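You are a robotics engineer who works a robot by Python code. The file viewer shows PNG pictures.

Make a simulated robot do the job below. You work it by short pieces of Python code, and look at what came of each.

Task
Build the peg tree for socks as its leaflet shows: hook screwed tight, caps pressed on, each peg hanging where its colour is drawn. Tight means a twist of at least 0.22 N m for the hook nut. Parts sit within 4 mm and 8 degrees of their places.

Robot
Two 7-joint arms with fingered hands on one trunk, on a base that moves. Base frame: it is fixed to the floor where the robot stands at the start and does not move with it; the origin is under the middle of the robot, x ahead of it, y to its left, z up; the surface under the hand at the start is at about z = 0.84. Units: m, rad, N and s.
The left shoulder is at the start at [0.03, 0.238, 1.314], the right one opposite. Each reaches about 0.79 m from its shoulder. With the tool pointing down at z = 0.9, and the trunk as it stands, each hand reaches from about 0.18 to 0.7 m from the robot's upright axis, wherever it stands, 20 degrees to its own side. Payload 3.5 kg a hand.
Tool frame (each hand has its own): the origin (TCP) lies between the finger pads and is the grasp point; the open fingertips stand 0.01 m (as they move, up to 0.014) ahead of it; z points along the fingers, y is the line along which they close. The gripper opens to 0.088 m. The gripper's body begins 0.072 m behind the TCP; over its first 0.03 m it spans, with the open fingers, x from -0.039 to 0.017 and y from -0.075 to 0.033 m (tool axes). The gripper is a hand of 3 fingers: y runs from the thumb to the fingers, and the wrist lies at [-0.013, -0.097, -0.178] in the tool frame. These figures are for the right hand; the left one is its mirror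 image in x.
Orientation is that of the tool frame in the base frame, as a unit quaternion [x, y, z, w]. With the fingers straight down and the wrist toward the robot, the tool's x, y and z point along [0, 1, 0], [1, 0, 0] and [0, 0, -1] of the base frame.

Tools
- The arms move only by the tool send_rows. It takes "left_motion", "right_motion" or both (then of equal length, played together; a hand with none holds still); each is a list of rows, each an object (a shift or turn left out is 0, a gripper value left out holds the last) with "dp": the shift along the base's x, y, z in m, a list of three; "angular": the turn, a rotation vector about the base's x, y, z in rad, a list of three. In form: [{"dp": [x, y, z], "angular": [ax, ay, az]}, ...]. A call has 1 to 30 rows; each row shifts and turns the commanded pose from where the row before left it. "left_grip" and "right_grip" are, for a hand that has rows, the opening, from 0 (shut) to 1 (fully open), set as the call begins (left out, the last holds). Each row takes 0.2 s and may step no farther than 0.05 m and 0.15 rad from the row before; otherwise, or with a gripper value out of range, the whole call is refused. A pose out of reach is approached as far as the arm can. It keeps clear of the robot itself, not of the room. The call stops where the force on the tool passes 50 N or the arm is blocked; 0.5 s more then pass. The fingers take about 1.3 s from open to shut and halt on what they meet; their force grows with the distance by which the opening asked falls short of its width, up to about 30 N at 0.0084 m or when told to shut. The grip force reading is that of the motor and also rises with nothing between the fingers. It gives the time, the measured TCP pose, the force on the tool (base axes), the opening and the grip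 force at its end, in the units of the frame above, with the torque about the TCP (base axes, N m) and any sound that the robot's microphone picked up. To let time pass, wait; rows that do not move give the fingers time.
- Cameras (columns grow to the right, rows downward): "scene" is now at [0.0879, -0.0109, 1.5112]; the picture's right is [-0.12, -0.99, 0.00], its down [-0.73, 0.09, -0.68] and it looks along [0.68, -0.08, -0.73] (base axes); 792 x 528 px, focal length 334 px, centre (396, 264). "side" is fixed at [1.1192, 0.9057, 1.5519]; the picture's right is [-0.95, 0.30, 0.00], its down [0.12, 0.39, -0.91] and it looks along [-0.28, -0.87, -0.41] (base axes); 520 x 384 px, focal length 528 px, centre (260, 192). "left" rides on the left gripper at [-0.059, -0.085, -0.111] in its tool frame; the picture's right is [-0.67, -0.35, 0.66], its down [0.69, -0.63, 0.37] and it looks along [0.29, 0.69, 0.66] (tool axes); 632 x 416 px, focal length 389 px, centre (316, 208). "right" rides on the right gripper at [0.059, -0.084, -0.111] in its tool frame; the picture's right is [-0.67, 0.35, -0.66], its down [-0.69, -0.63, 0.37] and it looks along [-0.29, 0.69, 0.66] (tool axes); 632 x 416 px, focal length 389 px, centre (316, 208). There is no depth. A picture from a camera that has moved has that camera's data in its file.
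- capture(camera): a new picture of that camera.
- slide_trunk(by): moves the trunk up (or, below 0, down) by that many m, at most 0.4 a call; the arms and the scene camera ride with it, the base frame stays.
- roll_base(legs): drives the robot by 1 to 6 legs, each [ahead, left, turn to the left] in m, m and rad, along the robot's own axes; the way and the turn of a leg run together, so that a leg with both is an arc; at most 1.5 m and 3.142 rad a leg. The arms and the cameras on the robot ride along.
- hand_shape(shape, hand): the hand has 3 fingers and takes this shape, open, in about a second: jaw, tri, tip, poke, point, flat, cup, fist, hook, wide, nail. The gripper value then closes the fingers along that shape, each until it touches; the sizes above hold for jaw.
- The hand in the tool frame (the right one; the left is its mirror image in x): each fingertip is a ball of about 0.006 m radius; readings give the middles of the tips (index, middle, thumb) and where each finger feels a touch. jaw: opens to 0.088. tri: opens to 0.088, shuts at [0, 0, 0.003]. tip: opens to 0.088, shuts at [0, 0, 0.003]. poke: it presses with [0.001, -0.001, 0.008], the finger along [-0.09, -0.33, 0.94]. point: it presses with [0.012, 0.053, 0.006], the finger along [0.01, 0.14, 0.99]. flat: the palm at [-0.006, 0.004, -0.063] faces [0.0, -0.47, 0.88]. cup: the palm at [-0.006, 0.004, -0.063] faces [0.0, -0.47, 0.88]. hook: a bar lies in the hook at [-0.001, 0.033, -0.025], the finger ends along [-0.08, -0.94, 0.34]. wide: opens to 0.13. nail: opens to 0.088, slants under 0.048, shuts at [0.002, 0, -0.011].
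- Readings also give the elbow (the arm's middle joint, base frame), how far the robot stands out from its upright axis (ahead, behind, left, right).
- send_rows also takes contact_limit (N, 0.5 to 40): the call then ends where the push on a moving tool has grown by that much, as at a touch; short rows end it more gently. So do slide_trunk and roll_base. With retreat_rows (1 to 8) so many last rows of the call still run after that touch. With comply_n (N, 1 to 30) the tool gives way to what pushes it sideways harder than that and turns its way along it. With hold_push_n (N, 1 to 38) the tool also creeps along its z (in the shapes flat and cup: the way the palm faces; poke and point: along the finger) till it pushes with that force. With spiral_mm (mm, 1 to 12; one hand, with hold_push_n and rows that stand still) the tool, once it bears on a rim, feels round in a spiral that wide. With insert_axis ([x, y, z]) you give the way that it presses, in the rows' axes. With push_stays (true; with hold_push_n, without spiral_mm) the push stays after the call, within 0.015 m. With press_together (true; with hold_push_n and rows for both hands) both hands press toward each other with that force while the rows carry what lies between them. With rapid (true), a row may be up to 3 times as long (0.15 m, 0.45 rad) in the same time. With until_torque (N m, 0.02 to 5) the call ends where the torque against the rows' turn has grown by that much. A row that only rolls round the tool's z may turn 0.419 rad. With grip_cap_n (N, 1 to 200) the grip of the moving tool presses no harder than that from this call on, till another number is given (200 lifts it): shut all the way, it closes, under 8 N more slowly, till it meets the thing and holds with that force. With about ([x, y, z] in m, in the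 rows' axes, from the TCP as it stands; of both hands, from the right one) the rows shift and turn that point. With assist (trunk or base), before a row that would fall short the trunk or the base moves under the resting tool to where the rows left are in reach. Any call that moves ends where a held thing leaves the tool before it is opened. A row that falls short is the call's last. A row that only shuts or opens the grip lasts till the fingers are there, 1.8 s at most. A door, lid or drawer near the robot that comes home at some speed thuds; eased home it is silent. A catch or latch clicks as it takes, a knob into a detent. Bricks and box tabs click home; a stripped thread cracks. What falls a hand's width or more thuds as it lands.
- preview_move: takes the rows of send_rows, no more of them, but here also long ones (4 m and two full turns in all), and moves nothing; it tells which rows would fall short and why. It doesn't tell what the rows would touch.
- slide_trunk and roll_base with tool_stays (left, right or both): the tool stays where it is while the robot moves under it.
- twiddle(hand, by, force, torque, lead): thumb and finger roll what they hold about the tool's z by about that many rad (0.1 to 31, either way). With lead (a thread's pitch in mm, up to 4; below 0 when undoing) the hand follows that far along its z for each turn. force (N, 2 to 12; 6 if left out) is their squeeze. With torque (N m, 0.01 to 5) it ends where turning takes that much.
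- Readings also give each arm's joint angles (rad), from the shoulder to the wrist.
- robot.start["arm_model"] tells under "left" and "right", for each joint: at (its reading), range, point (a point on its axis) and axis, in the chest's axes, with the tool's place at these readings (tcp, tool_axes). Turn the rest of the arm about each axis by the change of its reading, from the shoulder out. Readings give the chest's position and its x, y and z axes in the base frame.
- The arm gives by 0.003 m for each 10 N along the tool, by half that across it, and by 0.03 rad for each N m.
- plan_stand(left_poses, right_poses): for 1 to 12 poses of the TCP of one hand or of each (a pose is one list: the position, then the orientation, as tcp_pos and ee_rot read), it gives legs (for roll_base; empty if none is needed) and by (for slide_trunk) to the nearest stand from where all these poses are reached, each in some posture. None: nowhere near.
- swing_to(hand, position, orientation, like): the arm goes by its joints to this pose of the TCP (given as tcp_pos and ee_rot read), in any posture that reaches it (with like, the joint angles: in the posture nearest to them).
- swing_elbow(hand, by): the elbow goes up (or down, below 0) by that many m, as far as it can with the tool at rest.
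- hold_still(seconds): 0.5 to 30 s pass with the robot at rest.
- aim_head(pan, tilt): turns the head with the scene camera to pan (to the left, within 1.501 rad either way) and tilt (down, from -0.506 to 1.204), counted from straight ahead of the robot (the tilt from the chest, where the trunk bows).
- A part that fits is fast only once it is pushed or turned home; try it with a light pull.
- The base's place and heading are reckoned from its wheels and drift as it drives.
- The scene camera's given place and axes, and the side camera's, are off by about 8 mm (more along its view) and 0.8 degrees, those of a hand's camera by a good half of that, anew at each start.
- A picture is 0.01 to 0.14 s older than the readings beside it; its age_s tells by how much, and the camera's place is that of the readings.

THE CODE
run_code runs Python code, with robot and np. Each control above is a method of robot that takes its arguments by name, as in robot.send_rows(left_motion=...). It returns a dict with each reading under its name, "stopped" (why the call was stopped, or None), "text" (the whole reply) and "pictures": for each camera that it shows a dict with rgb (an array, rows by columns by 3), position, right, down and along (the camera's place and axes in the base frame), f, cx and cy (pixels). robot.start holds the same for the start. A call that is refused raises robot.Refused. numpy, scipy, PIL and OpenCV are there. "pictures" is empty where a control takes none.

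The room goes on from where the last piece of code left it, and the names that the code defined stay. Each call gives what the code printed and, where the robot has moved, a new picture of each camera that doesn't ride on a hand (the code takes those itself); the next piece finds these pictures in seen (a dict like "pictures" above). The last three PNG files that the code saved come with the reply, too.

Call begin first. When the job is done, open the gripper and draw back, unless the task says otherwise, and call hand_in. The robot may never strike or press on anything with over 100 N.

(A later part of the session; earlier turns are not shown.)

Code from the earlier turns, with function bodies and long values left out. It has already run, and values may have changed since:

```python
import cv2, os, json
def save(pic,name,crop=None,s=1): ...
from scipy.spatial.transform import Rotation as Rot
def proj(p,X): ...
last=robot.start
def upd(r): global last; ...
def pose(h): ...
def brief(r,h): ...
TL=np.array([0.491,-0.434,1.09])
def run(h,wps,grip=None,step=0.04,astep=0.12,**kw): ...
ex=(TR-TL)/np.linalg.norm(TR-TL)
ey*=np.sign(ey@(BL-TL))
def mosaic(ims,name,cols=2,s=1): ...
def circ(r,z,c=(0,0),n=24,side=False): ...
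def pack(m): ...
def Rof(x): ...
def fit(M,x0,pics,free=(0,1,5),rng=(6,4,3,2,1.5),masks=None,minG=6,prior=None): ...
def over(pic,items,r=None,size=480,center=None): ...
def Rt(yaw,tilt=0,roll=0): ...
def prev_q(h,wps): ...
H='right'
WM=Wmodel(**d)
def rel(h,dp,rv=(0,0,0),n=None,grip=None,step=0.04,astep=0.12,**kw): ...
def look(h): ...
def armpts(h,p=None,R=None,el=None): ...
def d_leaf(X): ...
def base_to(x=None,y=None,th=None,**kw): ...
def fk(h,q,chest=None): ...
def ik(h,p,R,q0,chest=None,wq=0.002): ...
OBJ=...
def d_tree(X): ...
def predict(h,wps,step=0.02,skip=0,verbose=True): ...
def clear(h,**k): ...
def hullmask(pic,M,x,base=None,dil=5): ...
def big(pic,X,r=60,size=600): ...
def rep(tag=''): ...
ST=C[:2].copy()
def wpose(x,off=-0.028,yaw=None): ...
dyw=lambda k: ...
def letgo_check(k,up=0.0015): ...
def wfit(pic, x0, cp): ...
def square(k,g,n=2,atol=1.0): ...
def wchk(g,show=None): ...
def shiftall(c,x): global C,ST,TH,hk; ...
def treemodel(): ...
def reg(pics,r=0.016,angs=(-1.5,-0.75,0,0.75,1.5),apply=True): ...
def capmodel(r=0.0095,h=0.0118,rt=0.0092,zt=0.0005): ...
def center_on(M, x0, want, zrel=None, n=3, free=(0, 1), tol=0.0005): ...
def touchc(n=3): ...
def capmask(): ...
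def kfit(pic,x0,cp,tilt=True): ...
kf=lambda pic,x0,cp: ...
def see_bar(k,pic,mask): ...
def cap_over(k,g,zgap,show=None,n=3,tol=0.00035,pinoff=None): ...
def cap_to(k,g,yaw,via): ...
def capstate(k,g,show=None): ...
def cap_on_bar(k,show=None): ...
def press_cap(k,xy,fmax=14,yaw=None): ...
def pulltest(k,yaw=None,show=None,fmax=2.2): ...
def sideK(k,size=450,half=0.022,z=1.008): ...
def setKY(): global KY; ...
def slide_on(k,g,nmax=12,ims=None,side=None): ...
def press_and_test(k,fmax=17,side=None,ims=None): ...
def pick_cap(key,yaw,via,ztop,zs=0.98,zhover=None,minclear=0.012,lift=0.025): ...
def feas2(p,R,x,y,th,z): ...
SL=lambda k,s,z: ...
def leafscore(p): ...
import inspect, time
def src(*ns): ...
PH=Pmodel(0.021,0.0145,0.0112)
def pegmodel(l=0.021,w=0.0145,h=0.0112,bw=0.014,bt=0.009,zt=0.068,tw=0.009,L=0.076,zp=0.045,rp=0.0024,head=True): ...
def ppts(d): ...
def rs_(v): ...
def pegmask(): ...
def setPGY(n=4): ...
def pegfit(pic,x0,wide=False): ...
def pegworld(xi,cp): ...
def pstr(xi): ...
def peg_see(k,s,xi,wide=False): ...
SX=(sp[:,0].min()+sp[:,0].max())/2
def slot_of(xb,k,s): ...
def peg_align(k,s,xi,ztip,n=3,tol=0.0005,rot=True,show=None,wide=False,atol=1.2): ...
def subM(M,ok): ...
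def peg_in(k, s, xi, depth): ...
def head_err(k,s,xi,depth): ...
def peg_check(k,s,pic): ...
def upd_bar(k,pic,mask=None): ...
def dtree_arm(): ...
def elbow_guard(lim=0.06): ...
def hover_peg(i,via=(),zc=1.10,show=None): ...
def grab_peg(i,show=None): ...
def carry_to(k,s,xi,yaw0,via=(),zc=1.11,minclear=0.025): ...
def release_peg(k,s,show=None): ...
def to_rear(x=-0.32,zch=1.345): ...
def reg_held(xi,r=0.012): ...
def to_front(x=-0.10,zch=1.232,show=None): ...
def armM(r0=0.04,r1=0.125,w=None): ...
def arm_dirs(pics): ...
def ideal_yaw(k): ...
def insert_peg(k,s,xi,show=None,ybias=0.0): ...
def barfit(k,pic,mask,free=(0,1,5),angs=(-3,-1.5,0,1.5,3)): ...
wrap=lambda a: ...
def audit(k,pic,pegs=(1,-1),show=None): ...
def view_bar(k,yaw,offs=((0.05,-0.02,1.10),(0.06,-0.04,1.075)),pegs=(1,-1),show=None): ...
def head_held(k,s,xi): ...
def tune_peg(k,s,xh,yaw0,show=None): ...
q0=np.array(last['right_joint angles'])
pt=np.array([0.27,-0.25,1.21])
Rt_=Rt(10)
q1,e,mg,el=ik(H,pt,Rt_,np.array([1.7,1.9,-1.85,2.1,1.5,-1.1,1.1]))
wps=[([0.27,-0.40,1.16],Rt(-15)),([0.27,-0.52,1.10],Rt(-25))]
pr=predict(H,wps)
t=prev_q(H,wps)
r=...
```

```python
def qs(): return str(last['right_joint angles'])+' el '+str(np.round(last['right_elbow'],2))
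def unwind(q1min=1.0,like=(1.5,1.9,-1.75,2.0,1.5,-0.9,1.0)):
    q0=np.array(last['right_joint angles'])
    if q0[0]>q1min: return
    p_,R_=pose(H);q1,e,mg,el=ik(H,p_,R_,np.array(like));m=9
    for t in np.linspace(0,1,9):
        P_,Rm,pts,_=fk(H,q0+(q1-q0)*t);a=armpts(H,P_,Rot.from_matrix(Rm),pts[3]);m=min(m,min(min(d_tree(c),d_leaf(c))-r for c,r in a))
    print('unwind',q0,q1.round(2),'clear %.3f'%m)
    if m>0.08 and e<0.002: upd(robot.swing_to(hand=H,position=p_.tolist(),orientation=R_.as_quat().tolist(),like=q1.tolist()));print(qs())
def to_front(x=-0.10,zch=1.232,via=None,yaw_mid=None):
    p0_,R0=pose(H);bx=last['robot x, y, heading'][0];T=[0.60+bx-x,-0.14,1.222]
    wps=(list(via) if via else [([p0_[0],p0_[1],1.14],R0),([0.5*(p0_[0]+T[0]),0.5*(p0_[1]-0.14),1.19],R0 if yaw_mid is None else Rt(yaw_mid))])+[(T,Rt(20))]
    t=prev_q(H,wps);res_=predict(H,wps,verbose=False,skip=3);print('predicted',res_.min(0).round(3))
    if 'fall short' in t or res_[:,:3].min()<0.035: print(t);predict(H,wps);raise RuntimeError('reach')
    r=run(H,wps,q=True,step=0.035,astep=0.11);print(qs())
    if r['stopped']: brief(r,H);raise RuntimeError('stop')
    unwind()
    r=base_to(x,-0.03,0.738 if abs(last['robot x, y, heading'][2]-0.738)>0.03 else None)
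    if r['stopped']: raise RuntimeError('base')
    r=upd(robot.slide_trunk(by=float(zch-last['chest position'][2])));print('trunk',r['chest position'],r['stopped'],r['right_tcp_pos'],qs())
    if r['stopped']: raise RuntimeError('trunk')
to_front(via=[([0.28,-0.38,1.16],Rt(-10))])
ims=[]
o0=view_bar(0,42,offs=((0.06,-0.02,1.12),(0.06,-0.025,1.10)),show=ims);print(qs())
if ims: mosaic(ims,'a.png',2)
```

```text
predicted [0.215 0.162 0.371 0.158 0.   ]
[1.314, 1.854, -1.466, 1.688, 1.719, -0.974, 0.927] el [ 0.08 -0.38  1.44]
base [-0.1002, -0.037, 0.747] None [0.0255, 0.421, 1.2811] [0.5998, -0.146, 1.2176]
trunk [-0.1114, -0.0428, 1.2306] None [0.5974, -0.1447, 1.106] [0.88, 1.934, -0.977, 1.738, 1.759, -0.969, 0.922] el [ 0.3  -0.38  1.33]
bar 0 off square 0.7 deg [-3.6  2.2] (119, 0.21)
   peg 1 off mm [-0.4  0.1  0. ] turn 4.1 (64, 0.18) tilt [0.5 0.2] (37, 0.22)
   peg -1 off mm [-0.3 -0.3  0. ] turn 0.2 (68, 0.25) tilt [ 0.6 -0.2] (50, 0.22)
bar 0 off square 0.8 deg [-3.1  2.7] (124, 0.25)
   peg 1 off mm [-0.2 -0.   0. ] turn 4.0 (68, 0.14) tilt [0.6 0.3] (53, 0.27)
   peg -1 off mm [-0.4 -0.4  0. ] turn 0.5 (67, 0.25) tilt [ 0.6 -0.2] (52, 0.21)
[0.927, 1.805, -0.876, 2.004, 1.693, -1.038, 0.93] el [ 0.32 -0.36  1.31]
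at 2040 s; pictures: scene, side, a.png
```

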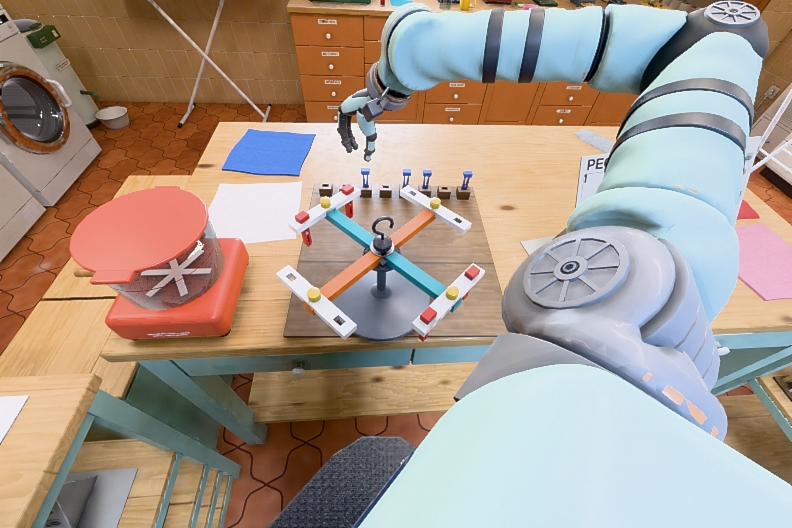

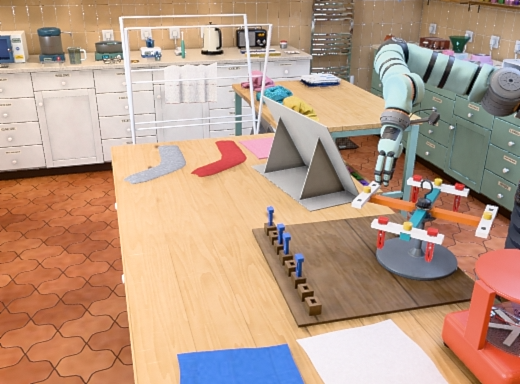

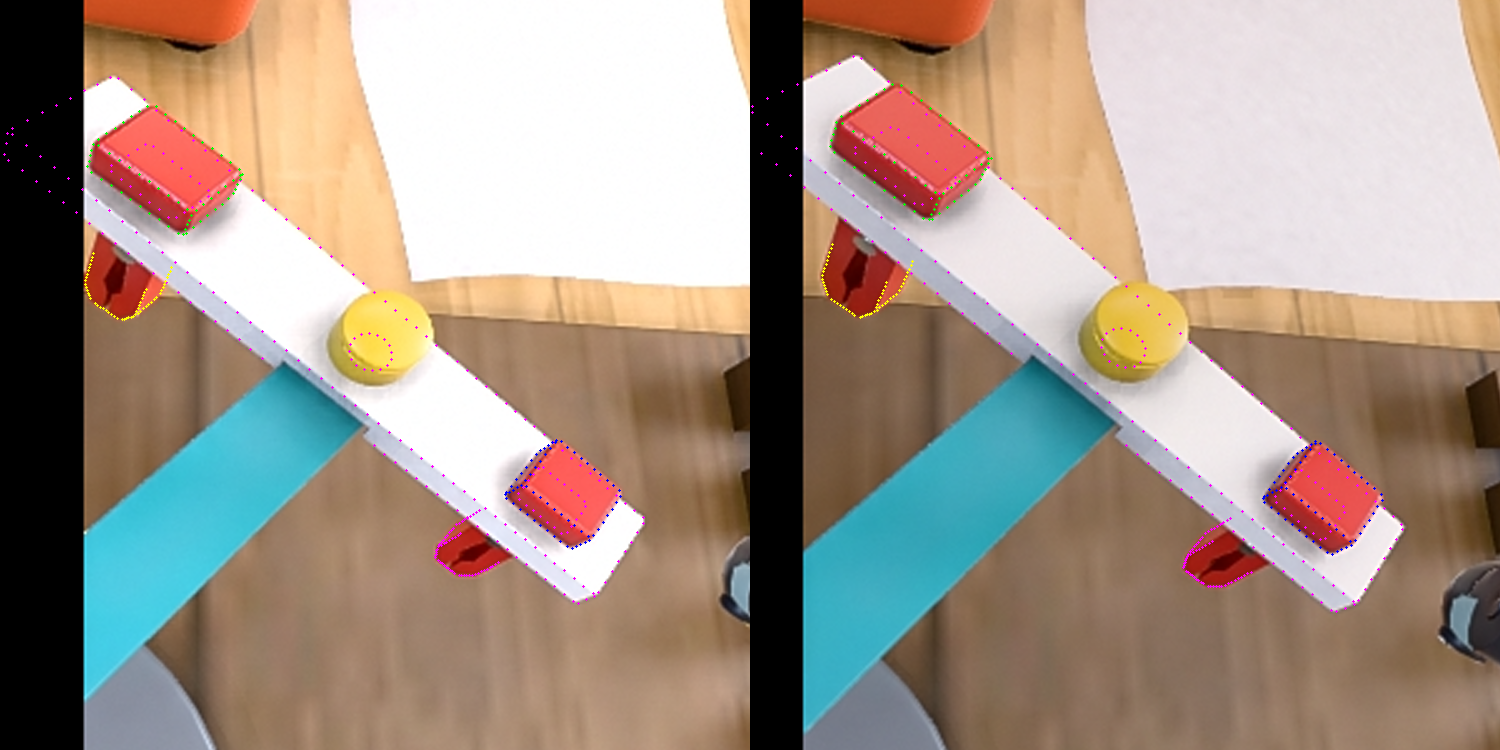

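```python
d_=np.mean([a[0][:2] for a in o0],0)-OBJ['B0'][:2];c=np.r_[ST,1.0];shiftall(c,np.r_[c+[d_[0],d_[1],0],0,0,0]);OBJ['B0'][5]=np.mean([a[0][5] for a in o0])
ims=[]
try:
    hover_peg(2,show=ims);print(qs())
    xi=grab_peg(2,show=ims)
finally:
    if ims: mosaic(ims,'a.png',3)
```

```text
predicted [0.06  0.188 0.22  0.512 0.   ] [0.096 0.189 0.227 0.512 0.   ]
seen [ 0.705  -0.0418  0.9248] 87.0 (51, 0.23) shift mm [1.  2.8] tree 0.079 leaf 0.185 app 0.224 elbow [0.3848, -0.222, 1.1826]
colour [123 170 255]
[0.983, 1.145, -0.953, 0.986, 1.262, -1.19, 1.332] el [ 0.38 -0.22  1.18]
   in tool [-1.8 -2.1 13.7] (50, 0.19)
   in tool [-2.9 -0.8 -0.3] (55, 0.23)
   in tool [-2.1 -3.1 -1.7] (54, 0.19)
right pos [ 0.7082 -0.0405  0.9246] rpy [ 0.2  0.  -3.2] F [-0.3, 0.7, -0.3] T [0.02, -0.04, -0.01] w 0.0101 gf 5.0 stop None
[[0.0052, 0.0066, 0.0039], [-0.01, 0.007, 0.0033], [0.0004, -0.0101, 0.0029]] tree 0.060 leaf 0.183 app 0.219 elbow [0.3829, -0.218, 1.166]
head y in tool [-0.0013 -0.0141] 4
in hand [ 1.6 -1.3  1.1] mm [-1.8 -1.4  2.3] deg tip [  3.6  -3.6 -74.9] (141, 0.25) 0.0089
at 2058 s; pictures: scene, side, a.png
```

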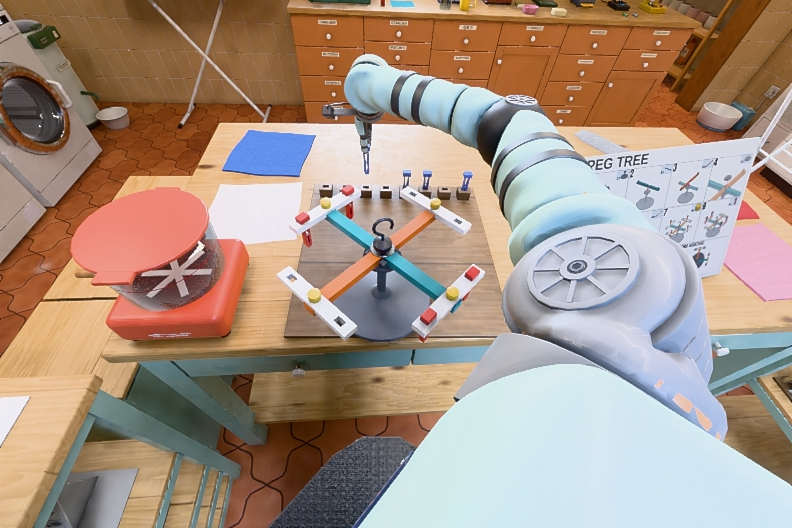

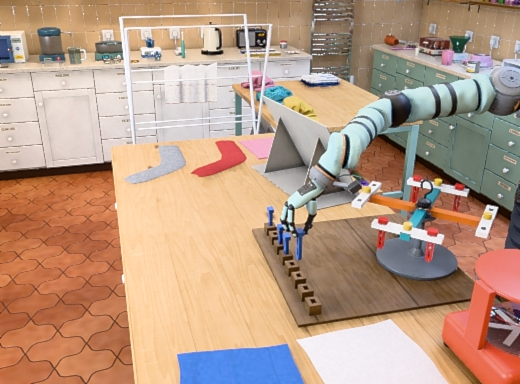

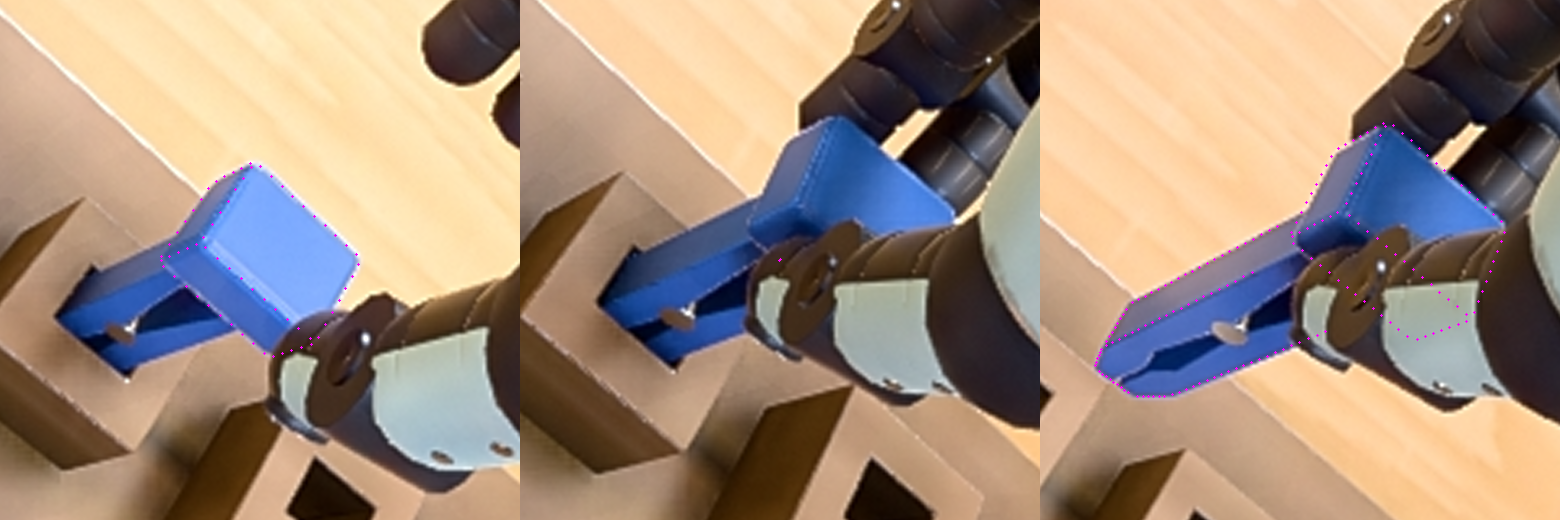

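```python
to_rear(x=-0.27);print(qs())
xi,pic=reg_held(xi)
r=run(H,[([0.36,-0.14,1.20],Rt(0))],q=True,step=0.025,astep=0.08);rep();print(qs())
xi,pic2=reg_held(xi)
ims=reg([pic,pic2])
mosaic(ims,'a.png',2,s=1.2)
for s in (1,-1):
    print(SL(3,s,1.0))
    wps=[(SL(3,s,1.17),Rt(-48)),(SL(3,s,1.10),Rt(-48)),(SL(3,s,1.012),Rt(-48))]
    predict(H,wps,skip=3);print(prev_q(H,wps)[:150])
```

```text
predicted [0.112 0.185 0.234 0.65  0.   ]
trunk [-0.1234, -0.055, 1.3465] None [0.6004, -0.1395, 1.2223] 0.0089
base [-0.2737, -0.0272, 0.745] None [-0.1521, 0.4302, 1.2805] [0.4276, -0.1296, 1.2238]
0.0074 
[0.599, 1.787, -0.639, 1.655, 1.719, -1.108, 0.946] el [ 0.13 -0.37  1.42]
in hand [ 1.8 -1.3  1. ] mm [-0.8 -0.2  6.8] deg tip [  2.1  -2.3 -75. ] (133, 0.22)
 [ 0.3606 -0.1389  1.2001] F None T [-0.04, 0.03, -0.04] w 0.0089  
[0.52, 1.941, -0.679, 2.025, 1.518, -1.246, 1.712] el [ 0.11 -0.38  1.45]
in hand [ 1.5 -1.3  1.3] mm [-2.3 -0.8  1.7] deg tip [  2.7  -4.3 -74.6] (142, 0.24)
registered: shift mm [0.8 0.9] turn 0.11 (950, 0.49)
[ 0.5132 -0.1289  1.    ]
  to [ 0.513 -0.129  1.17 ] tree 0.176 (3) leaf 0.273 app 0.314 margin 0.58 err 0.0000 elbow [ 0.2  -0.24  1.34]
  to [ 0.513 -0.129  1.1  ] tree 0.128 (3) leaf 0.255 app 0.268 margin 0.82 err 0.0000 elbow [ 0.2  -0.23  1.31]
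  to [ 0.513 -0.129  1.012] tree 0.041 (3) leaf 0.250 app 0.226 margin 0.72 err 0.0000 elbow [ 0.2  -0.2   1.27]
every row is in reach
right fingertips at the last pose, as now bent (base frame): [[0.523, -0.134, 1.007], [0.513, -0.145, 1.008], [0.503, -0.119, 1.
[ 0.4316 -0.2026  1.    ]
  to [ 0.432 -0.203  1.17 ] tree 0.187 (3) leaf 0.203 app 0.359 margin 0.55 err 0.0000 elbow [ 0.16 -0.35  1.38]
  to [ 0.432 -0.203  1.1  ] tree 0.128 (3) leaf 0.179 app 0.321 margin 0.58 err 0.0000 elbow [ 0.16 -0.34  1.35]
  to [ 0.432 -0.203  1.012] tree 0.041 (3) leaf 0.174 app 0.286 margin 0.58 err 0.0000 elbow [ 0.17 -0.33  1.3 ]
every row is in reach
right fingertips at the last pose, as now bent (base frame): [[0.441, -0.207, 1.007], [0.431, -0.219, 1.008], [0.421, -0.193, 1.
at 2067 s; pictures: scene, side, a.png
```

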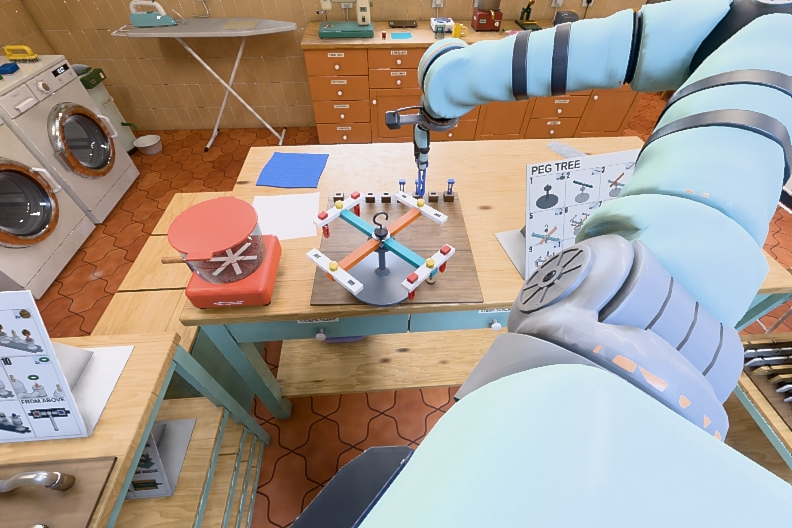

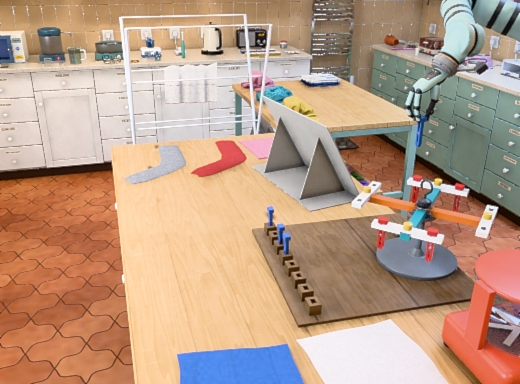

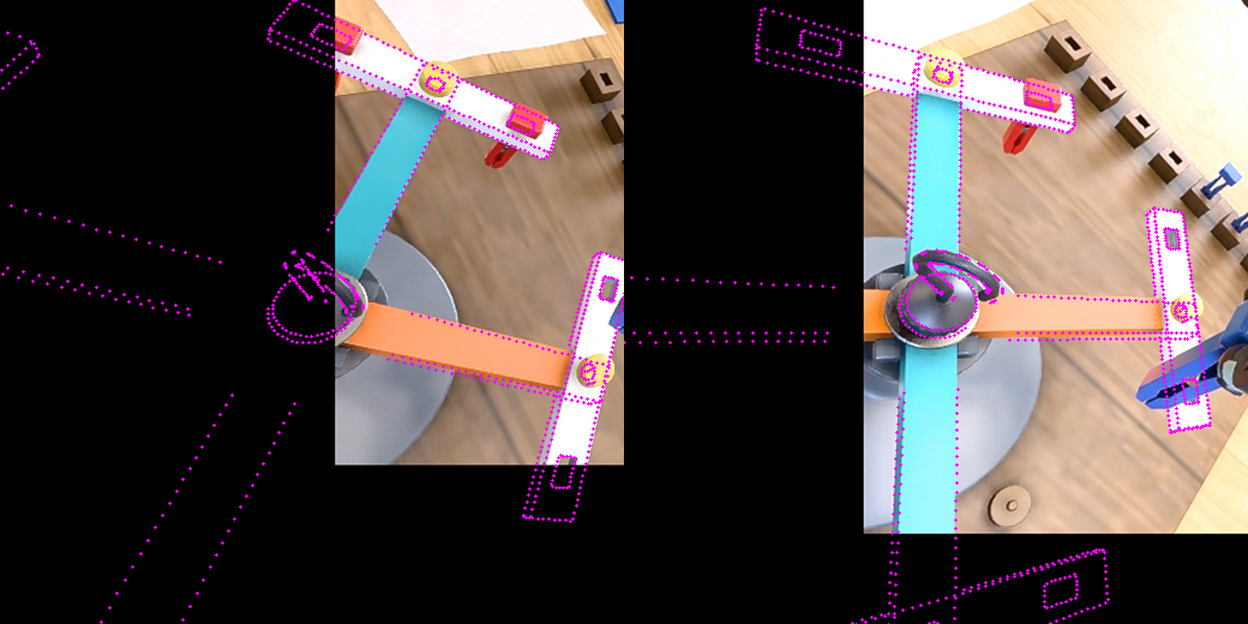

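```python
upd_bar(3,pic2)
def go_align(k,s,xi,yaw0,via,ims):
    carry_to(k,s,xi,yaw0,via=via);print(qs())
    setPGY()
    xi,xb,et=peg_align(k,s,xi,0.010,n=2,tol=0.001,show=ims,wide=True)
    xi,xb,et=peg_align(k,s,xi,0.0035,n=4,show=ims,rot=False,tol=0.0006)
    ims.append(big(look(H),SL(k,s,1.005),r=30,size=520))
    return xi,xb,et
ims=[]
try: xi,xb,et=go_align(3,-1,xi,-48,[(SL(3,-1,1.17),Rt(-48))],ims)
finally:
    if ims: mosaic(ims,'a.png',3)
```

```text
yaw -49.4 predicted [0.041 0.174 0.286 0.545 0.   ]
[ 0.4356 -0.2023  1.0982] tree 0.090 leaf 0.178 app 0.319 elbow [0.1674, -0.3413, 1.3423] 0.0091
[0.607, 1.506, -0.798, 1.534, 1.518, -1.836, 2.452] el [ 0.17 -0.34  1.34]
head y in tool [-0.0012 -0.0145] 4
  err(tool) mm [ -2.7   2.2 -11.1] deg [-0.9 -1.9 -2.6] in hand [ 1.9 -1.2  1.2] mm [-2.2 -0.8  3.9] deg tip [  3.2  -4.1 -74.7] (141, 0.35) bar [0.6 0.1] (151, 0.02) w 0.0091
  err(tool) mm [ 0.1 -0.3  1.6] deg [-0.6  0.  -1.1] in hand [ 2.  -1.2  1.2] mm [-2.4 -0.5  4.5] deg tip [  2.9  -4.3 -74.7] (141, 0.27) bar [1.6 0.7] (146, 0.24) w 0.0091
  err(tool) mm [ 0.5  0.9 -2.4] deg [-0.5 -0.1 -1.1] in hand [ 2.  -1.2  1.3] mm [-2.4 -0.5  4.3] deg tip [  3.   -4.4 -74.7] (139, 0.29) bar [ 2.5 -0.5] (151, 0.11) w 0.0091
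  err(tool) mm [ 0.6  0.6 -8.9] deg [-0.5 -0.  -1.2] in hand [ 2.  -1.2  1.3] mm [-2.4 -0.5  4.5] deg tip [  2.9  -4.3 -74.7] (140, 0.29) bar [ 2.5 -0.5] (151, 0.02) w 0.0091
  err(tool) mm [-0.5 -0.3  1.1] deg [-0.6 -0.  -1.1] in hand [ 2.  -1.2  1.2] mm [-2.4 -0.5  4.5] deg tip [  2.9  -4.3 -74.8] (141, 0.31) bar [1.7 0. ] (145, 0.23) w 0.0091
at 2077 s; pictures: scene, side, a.png
```

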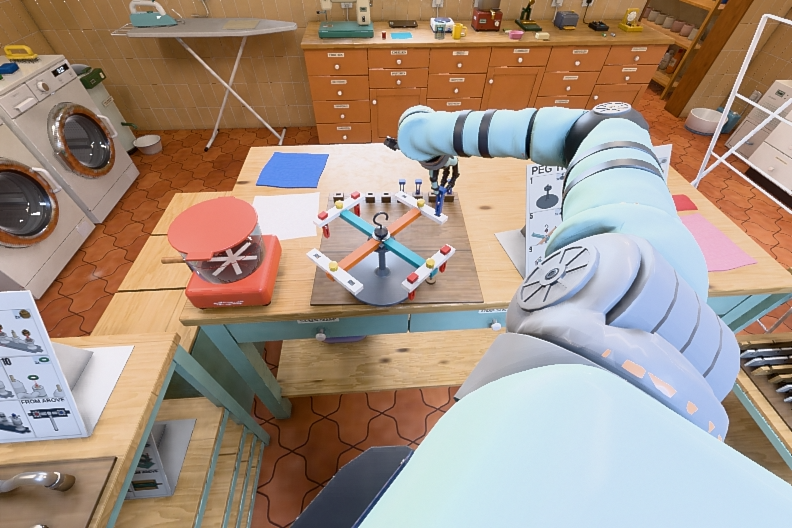

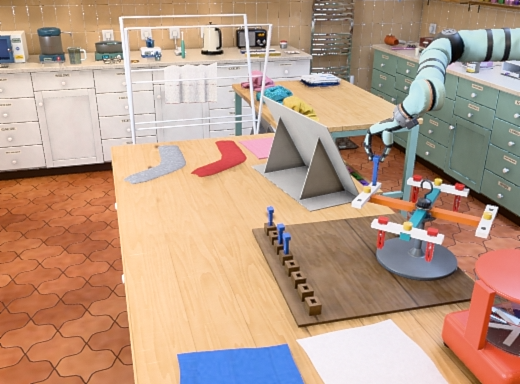

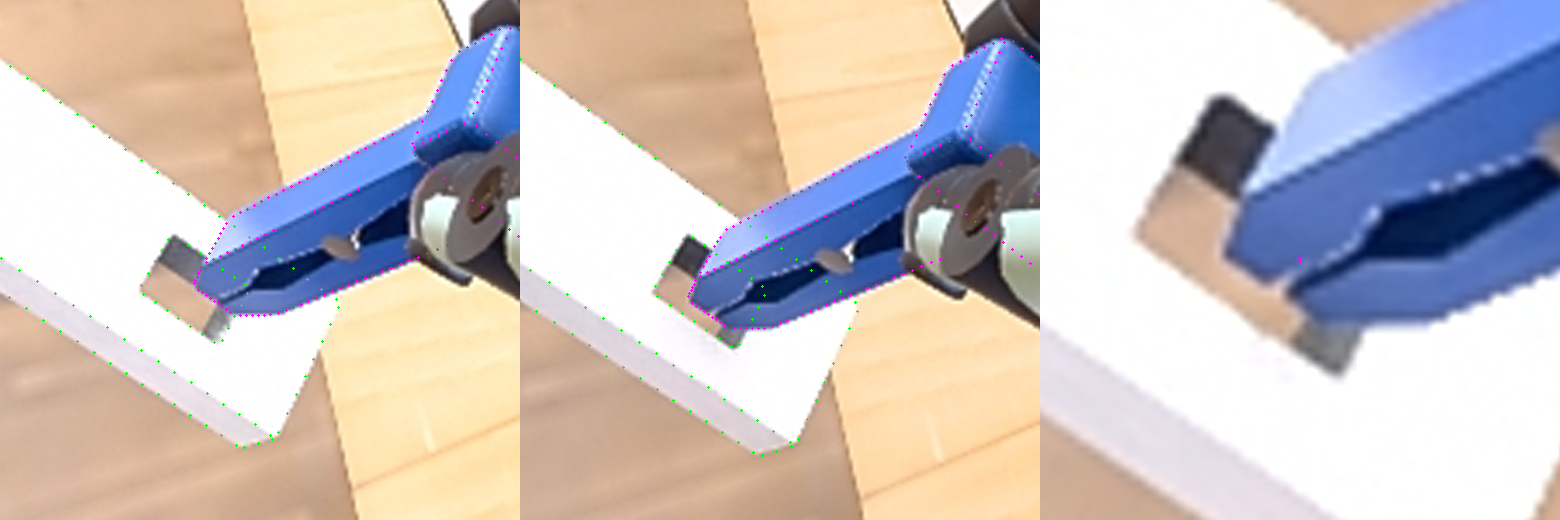

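```python
def finish(k,s,xi,yaw0,pegs,ims):
    xi,e=insert_peg(k,s,xi,show=ims)
    if e[2]<-0.004: raise RuntimeError('not down')
    release_peg(k,s,show=ims)
    r=rel(H,[0,0,0.045],step=0.01,q=True)
    im2=[];o=view_bar(k,yaw0,offs=((0.06,-0.035,1.10),),pegs=pegs,show=im2);print(qs())
    if o: OBJ['B%d'%k][5]=o[0][0][5]
    ims+=[cv2.resize(i,(520,520),interpolation=cv2.INTER_AREA) for i in im2]
    return o
ims=[]
try: o=finish(3,-1,xi,-48,(-1,),ims)
finally:
    if ims: mosaic(ims,'a.png',2)
```

```text
depth 2.9 in hand [ 2.  -1.2  1.3] mm [-2.9 -0.3  4.1] deg tip [  2.7  -4.9 -74.6] (122, 0.32) [0.2, -0.4, -0.7]  
  depth 10.5 in hand [ 1.9 -1.2  1.4] mm [-4.6  1.1  5.2] deg tip [  1.   -7.4 -74.4] (103, 0.26) [-0.8, 0.2, 0.9]  
  depth 10.4 head err(tool) [  1.3  -0.5 -54.2] in hand [ 2.  -1.2  1. ] mm [-4.3  1.8  5.6] deg tip [  0.2  -7.1 -74.7] (106, 0.29) bar [-0.3 -0.8] 0.1 (136, 0.03) [-0.2, 0.3, 0.0] 
     off square 0.3 deg peg turn 1.7
  depth 24.5 head err(tool) [ -0.   -0.6 -38.8] in hand [ 2.  -1.2  0.6] mm [-2.3  1.1  4.7] deg tip [  0.8  -4.4 -75.4] (83, 0.2) bar [ 0.4 -0. ] -0.5 (142, 0.24) [1.0, 0.2, 0.7] 
     off square -0.3 deg peg turn 0.6
  depth 41.7 head err(tool) [  0.6   0.1 -23.9] in hand [ 2.  -1.2  0.6] mm [-2.3  1.1  4.8] deg tip [  0.8  -4.4 -75.3] (58, 0.28) bar [1.3 0.2] -0.0 (146, 0.24) [-0.9, 0.1, 0.6] 
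     off square 0.1 deg peg turn 0.7
  depth 57.1 head err(tool) [ 0.2 -0.2 -9. ] in hand [ 2.  -1.2  0.5] mm [-2.3  1.1  4.8] deg tip [  0.8  -4.4 -75.4] (53, 0.28) bar [ 1.8 -0.5] 0.1 (132, 0.24) [0.3, -0.1, -0.5] 
     off square 0.3 deg peg turn 0.8
  depth 60.7 head err(tool) [ 0.1 -0.2 -4.4] in hand [ 2.  -1.2  0.6] mm [-2.3  1.1  5. ] deg tip [  0.8  -4.4 -75.3] (53, 0.25) bar [0.9 0. ] -0.1 (127, 0.24) [-0.1, 0.7, -0.4] 
     off square 0.1 deg peg turn 0.9
  depth 62.6 head err(tool) [ 0.5  0.3 -1.6] in hand [ 2.  -1.2  0.6] mm [-2.3  1.1  4.8] deg tip [  0.8  -4.4 -75.3] (53, 0.24) bar [0.1 0.5] -0.4 (123, 0.25) [0.2, -0.7, -0.5] 
     off square -0.3 deg peg turn 0.8
open 0.0277 None 
peg head off (bar axes) mm [ 0.5 -0.6  0. ] turn 1.1 (49, 0.22) bar [1.2 0. ] -1.3 (135, 0.21)
bar 3 off square -1.3 deg [-0.1 -0.2] (176, 0.23)
   peg -1 off mm [ 1.3 -0.4  0. ] turn -0.4 (69, 0.24) tilt [-0.5  1.3] (54, 0.22)
[0.602, 1.518, -0.798, 1.672, 1.555, -1.909, 2.571] el [ 0.17 -0.34  1.35]
at 2096 s; pictures: scene, side, a.png
```

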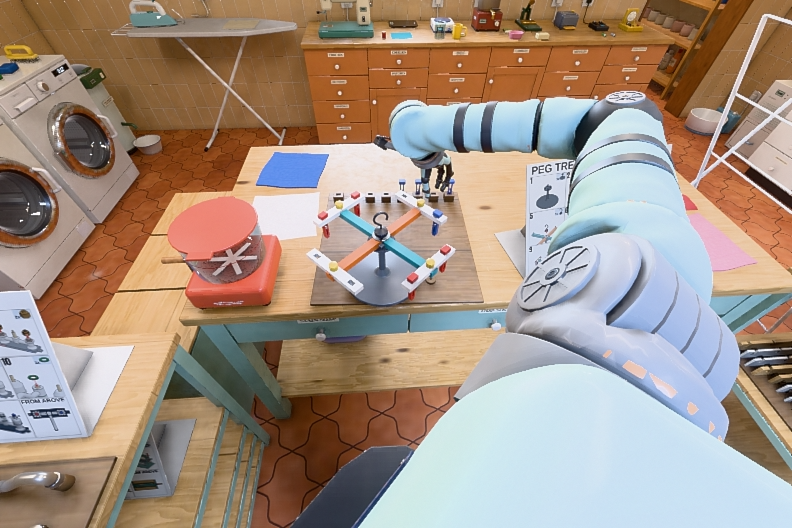

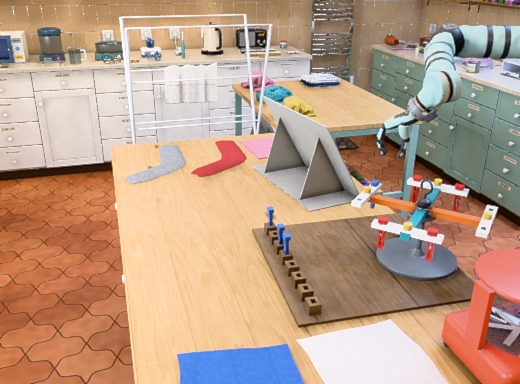

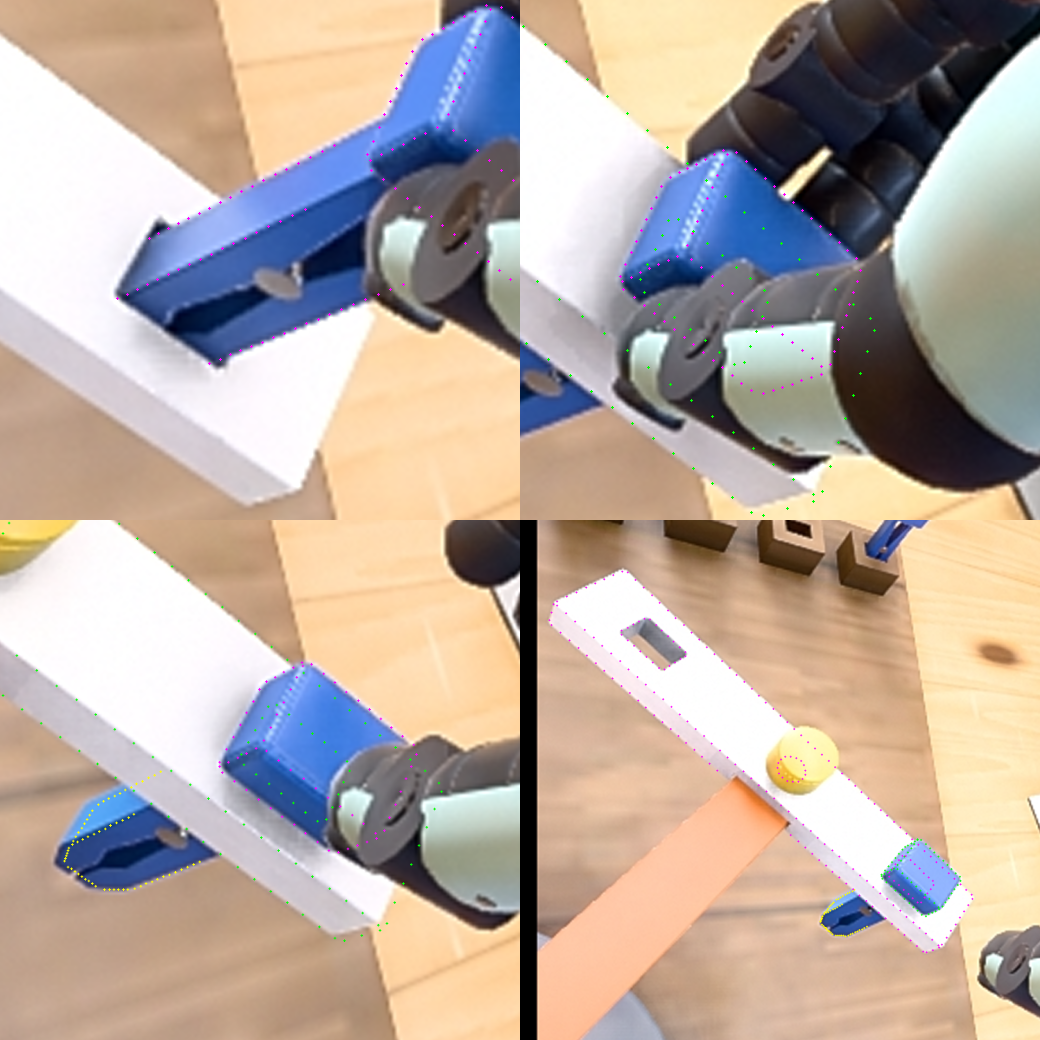

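```python
def bar_level(k,pics,pegs):
    x0=OBJ['B%d'%k].copy();x0[3:5]=0
    for pic in pics:
        m=pic['mask'].copy()
        for s in pegs: m=hullmask(pic,PH,np.r_[slot_of(x0,k,s)+[0,0,0.0112],0,0,x0[5]],base=m,dil=4)
        m=hullmask(pic,pack(circ(0.0095,0)+circ(0.0095,0.013)),x0,base=m,dil=2)
        xb,qb=barfit(k,pic,m);x,q=fit(WM,xb,[pic],free=(0,1,2,3,4,5),rng=(3,2,1.5),masks=[m])
        print('bar',k,'z %.4f'%x[2],'roll, pitch',np.degrees(x[3:5]).round(1),'square %.1f'%np.degrees(wrap(x[5]-ideal_yaw(k))),q)
    return x
pa=look(H);x=bar_level(3,[pa],(-1,))
r=rel(H,pose(H)[1].apply([0,-0.05,0.0])+[0,0,0.01],q=True,step=0.02);print(clear(H))
pb=look(H);x=bar_level(3,[pb],(-1,))
mosaic([big(pb,OBJ['B3'][:3],r=50,size=750),over(pb,[(WM,x)],size=750,r=130,center=OBJ['B3'][:3])],'a.png',2)
```

```text
bar 3 z 1.0042 roll, pitch [-0.   1.3] square -0.5 (179, 0.04)
tree 0.075 leaf 0.252 app 0.280 elbow [0.172, -0.3334, 1.3447]
bar 3 z 1.0027 roll, pitch [0.3 1.4] square -0.5 (177, 0.04)
at 2098 s; pictures: scene, side, a.png
```

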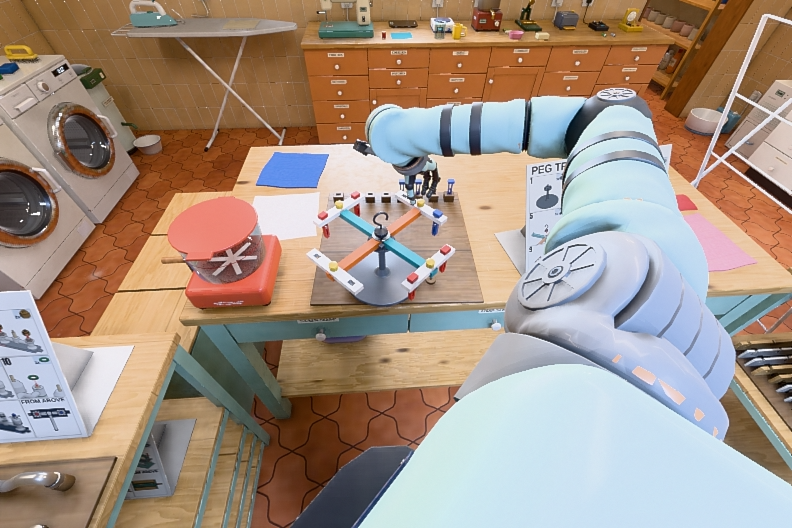

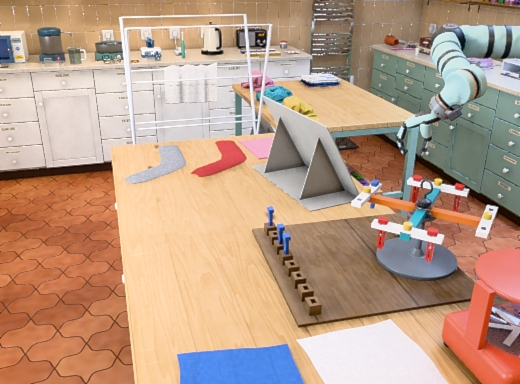

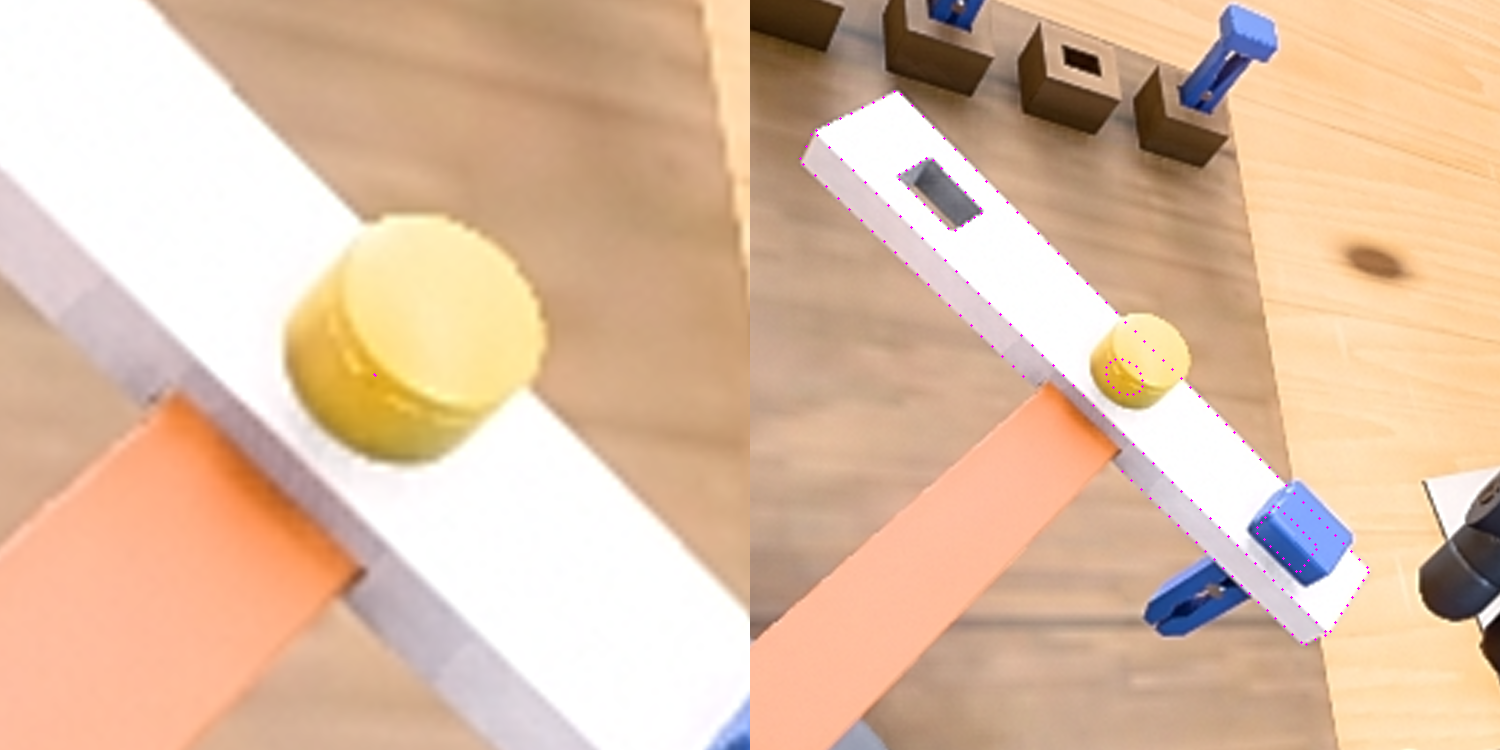

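```python
PITCH={0:0,1:0,2:0,3:np.radians(1.35)}
exec(inspect.getsource(barfit).replace("x0[3:5]=0;","x0[3:5]=[0,PITCH[k]];"))
def slot_of(xb,k,s):
    a=[xb[:3]+Rof(xb).apply([sg*SX,0,0]) for sg in(1,-1)];t=SL(k,s,xb[2]);return min(a,key=lambda v:np.linalg.norm(v-t))
print(slot_of(np.r_[OBJ['B3'][:3],0,PITCH[3],OBJ['B3'][5]],3,1))
to_front(yaw_mid=-15)
ims=[]
try:
    hover_peg(4,show=ims);print(qs())
    xi=grab_peg(4,show=ims)
finally:
    if ims: mosaic(ims,'a.png',3)
```

```text
[ 0.5145 -0.1296  1.0045]
predicted [0.133 0.259 0.299 0.208 0.   ]
[0.485, 1.826, -0.559, 1.674, 1.73, -1.066, 0.937] el [ 0.13 -0.38  1.42]
unwind [ 0.485  1.826 -0.559  1.674  1.73  -1.066  0.937] [ 1.54  1.87 -1.72  1.69  1.71 -0.94  0.91] clear 0.184
[1.274, 1.88, -1.428, 1.709, 1.714, -0.96, 0.923] el [ 0.13 -0.37  1.44]
base [-0.104, -0.0288, 0.742] None [0.0276, 0.4271, 1.2803] [0.602, -0.144, 1.2196]
trunk [-0.108, -0.0367, 1.2301] None [0.5996, -0.1444, 1.106] [0.836, 1.962, -0.956, 1.752, 1.759, -0.93, 0.909] el [ 0.29 -0.38  1.34]
predicted [0.057 0.147 0.304 0.604 0.   ] [0.103 0.161 0.311 0.604 0.   ]
seen [ 0.6986 -0.1426  0.9248] 87.6 (54, 0.25) shift mm [1.4 2.9] tree 0.080 leaf 0.147 app 0.308 elbow [0.3625, -0.303, 1.206]
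colour [114 163 255]
[0.752, 1.414, -0.897, 1.189, 1.34, -1.031, 1.258] el [ 0.36 -0.3   1.21]
   in tool [-4.2 -0.6 15.5] (49, 0.15)
   in tool [-2.2 -3.2 14.9] (48, 0.19)
   in tool [-2.8 -2.3 -0.2] (55, 0.24)
   in tool [-1.5 -3.  -0.5] (54, 0.26)
right pos [ 0.7021 -0.1429  0.9235] rpy [ 0.2  0.2 -2.8] F [-0.7, -1.0, 0.3] T [0.02, 0.0, -0.01] w 0.0139 gf 5.3 stop None
[[0.0043, 0.0065, 0.0029], [-0.0096, 0.0056, 0.0033], [-0.0005, -0.0102, 0.002]] tree 0.058 leaf 0.140 app 0.306 elbow [0.3677, -0.2938, 1.1865]
head y in tool [-0.0016 -0.014 ] 4
in hand [ 0.3 -1.6  2. ] mm [-3.7  0.6 -4. ] deg tip [ -0.9  -6.5 -73.8] (141, 0.3) 0.0123
at 2126 s; pictures: scene, side, a.png
```

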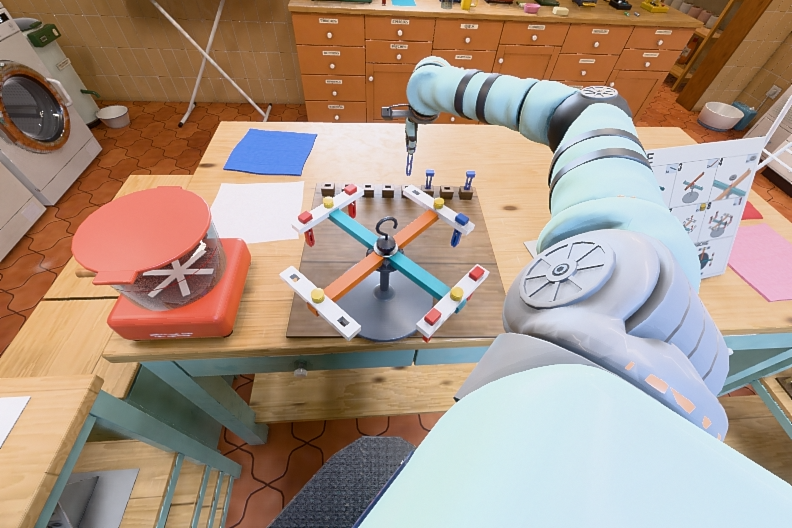

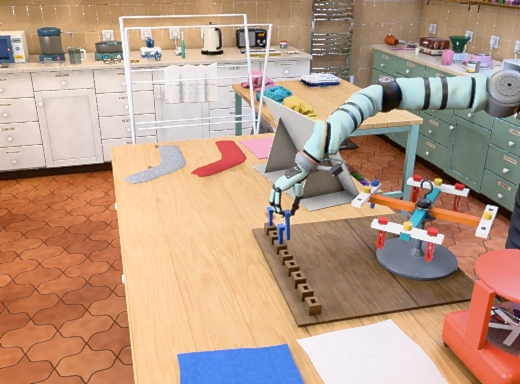

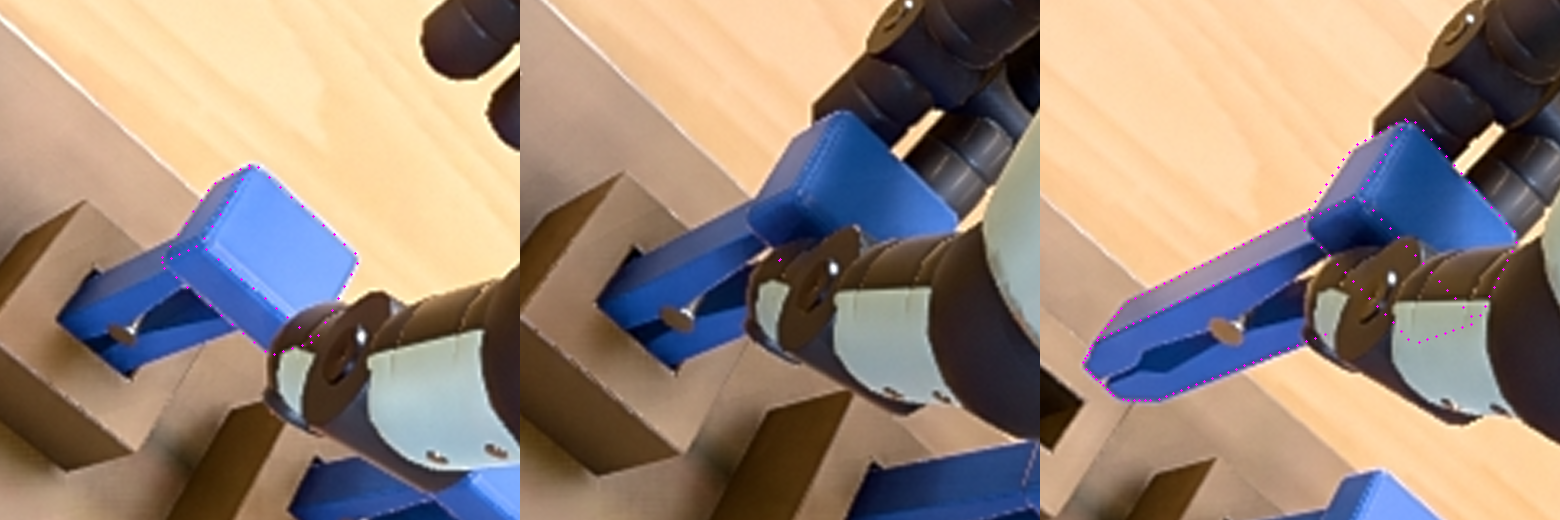

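```python
to_rear(x=-0.27);print(qs())
xi,pic=reg_held(xi)
r=run(H,[([0.38,-0.13,1.20],Rt(0))],q=True,step=0.025,astep=0.08);rep();print(qs())
xi,pic2=reg_held(xi)
_=reg([pic,pic2])
upd_bar(3,pic2)
ims=[]
try: xi,xb,et=go_align(3,1,xi,-48,[(SL(3,1,1.17),Rt(-48))],ims)
finally:
    if ims: mosaic(ims,'a.png',3)
```

```text
predicted [0.108 0.158 0.314 0.619 0.   ]
trunk [-0.1217, -0.0489, 1.3421] None [0.6007, -0.1395, 1.2191] 0.0113
base [-0.2682, -0.0313, 0.745] None [-0.1467, 0.4239, 1.2763] [0.4318, -0.141, 1.2234]
0.0113 
[0.56, 1.824, -0.62, 1.663, 1.745, -1.075, 0.92] el [ 0.14 -0.38  1.42]
in hand [ 1.  -1.6  1.8] mm [-3.   1.3 -1.9] deg tip [ -0.8  -5.5 -74.1] (139, 0.44)
 [ 0.3803 -0.1307  1.2009] F None T [0.01, -0.02, 0.02] w 0.0103  
[0.557, 1.855, -0.642, 1.96, 1.55, -1.346, 1.688] el [ 0.13 -0.38  1.43]
in hand [ 0.4 -1.6  1. ] mm [-0.6 -1.  -4.8] deg tip [  1.7  -2.6 -75. ] (140, 0.29)
registered: shift mm [2.4 1. ] turn 0.24 (901, 0.26)
yaw -43.5 predicted [0.041 0.252 0.227 0.656 0.   ]
[ 0.5176 -0.1289  1.0979] tree 0.090 leaf 0.256 app 0.268 elbow [0.2088, -0.2442, 1.2978] 0.0107
[0.897, 1.164, -0.824, 1.021, 1.325, -1.789, 2.108] el [ 0.21 -0.24  1.3 ]
head y in tool [-0.0021 -0.0141] 4
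  err(tool) mm [ 1.6  1.1 -8.9] deg [-2.8 -0.7 -2.9] in hand [ 0.4 -2.1  2. ] mm [-2.4  1.7 -1.8] deg tip [ -1.9  -5.2 -73.9] (142, 0.34) bar [-2.4  1.1] (118, 0.23) w 0.01
  err(tool) mm [ 1.8  1.1 -1.5] deg [-1.5  0.2 -0.1] in hand [ 0.7 -2.1  2.3] mm [-3.3  2.4 -2.4] deg tip [ -2.7  -6.3 -73.5] (139, 0.25) bar [-0.3  0.8] (117, 0.01) w 0.01
  err(tool) mm [-1.2  1.4 -0.1] deg [ 0.5 -1.5  1.2] in hand [ 0.2 -2.1  2.3] mm [-3.5  0.5 -3.6] deg tip [ -0.7  -6.6 -73.6] (129, 0.29) bar [-2.2  0.2] (117, 0.12) w 0.0114
  err(tool) mm [-1.7  1.1 -6.7] deg [ 0.3 -1.6  1.2] in hand [ 0.2 -2.1  2.3] mm [-3.7  0.6 -3.6] deg tip [ -0.9  -6.9 -73.6] (129, 0.24) bar [-2.2  0.3] (117, 0.01) w 0.0114
  err(tool) mm [-1.3 -1.9 -0.5] deg [ 2.3 -1.1  1.4] in hand [ 0.2 -2.1  2. ] mm [-1.8 -0.3 -3.7] deg tip [  0.4  -4.5 -73.9] (146, 0.3) bar [-2.1 -0.4] (114, 0.01) w 0.0114
  err(tool) mm [-1.3 -0.3  0.4] deg [ 2.3 -1.4  0.8] in hand [ 0.4 -2.1  2.3] mm [-2.1 -0.6 -3.2] deg tip [  1.1  -4.9 -73.7] (145, 0.28) bar [-1.1 -0.2] (112, 0.01) w 0.0115
  err(tool) mm [-0.2 -0.5  0.9] deg [ 2.1 -1.4  0.8] in hand [ 0.5 -2.1  2.3] mm [-2.1 -0.5 -3. ] deg tip [  0.9  -4.9 -73.7] (144, 0.27) bar [-1.8  2.3] (113, 0.18) w 0.0114
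at 2147 s; pictures: scene, side, a.png
```

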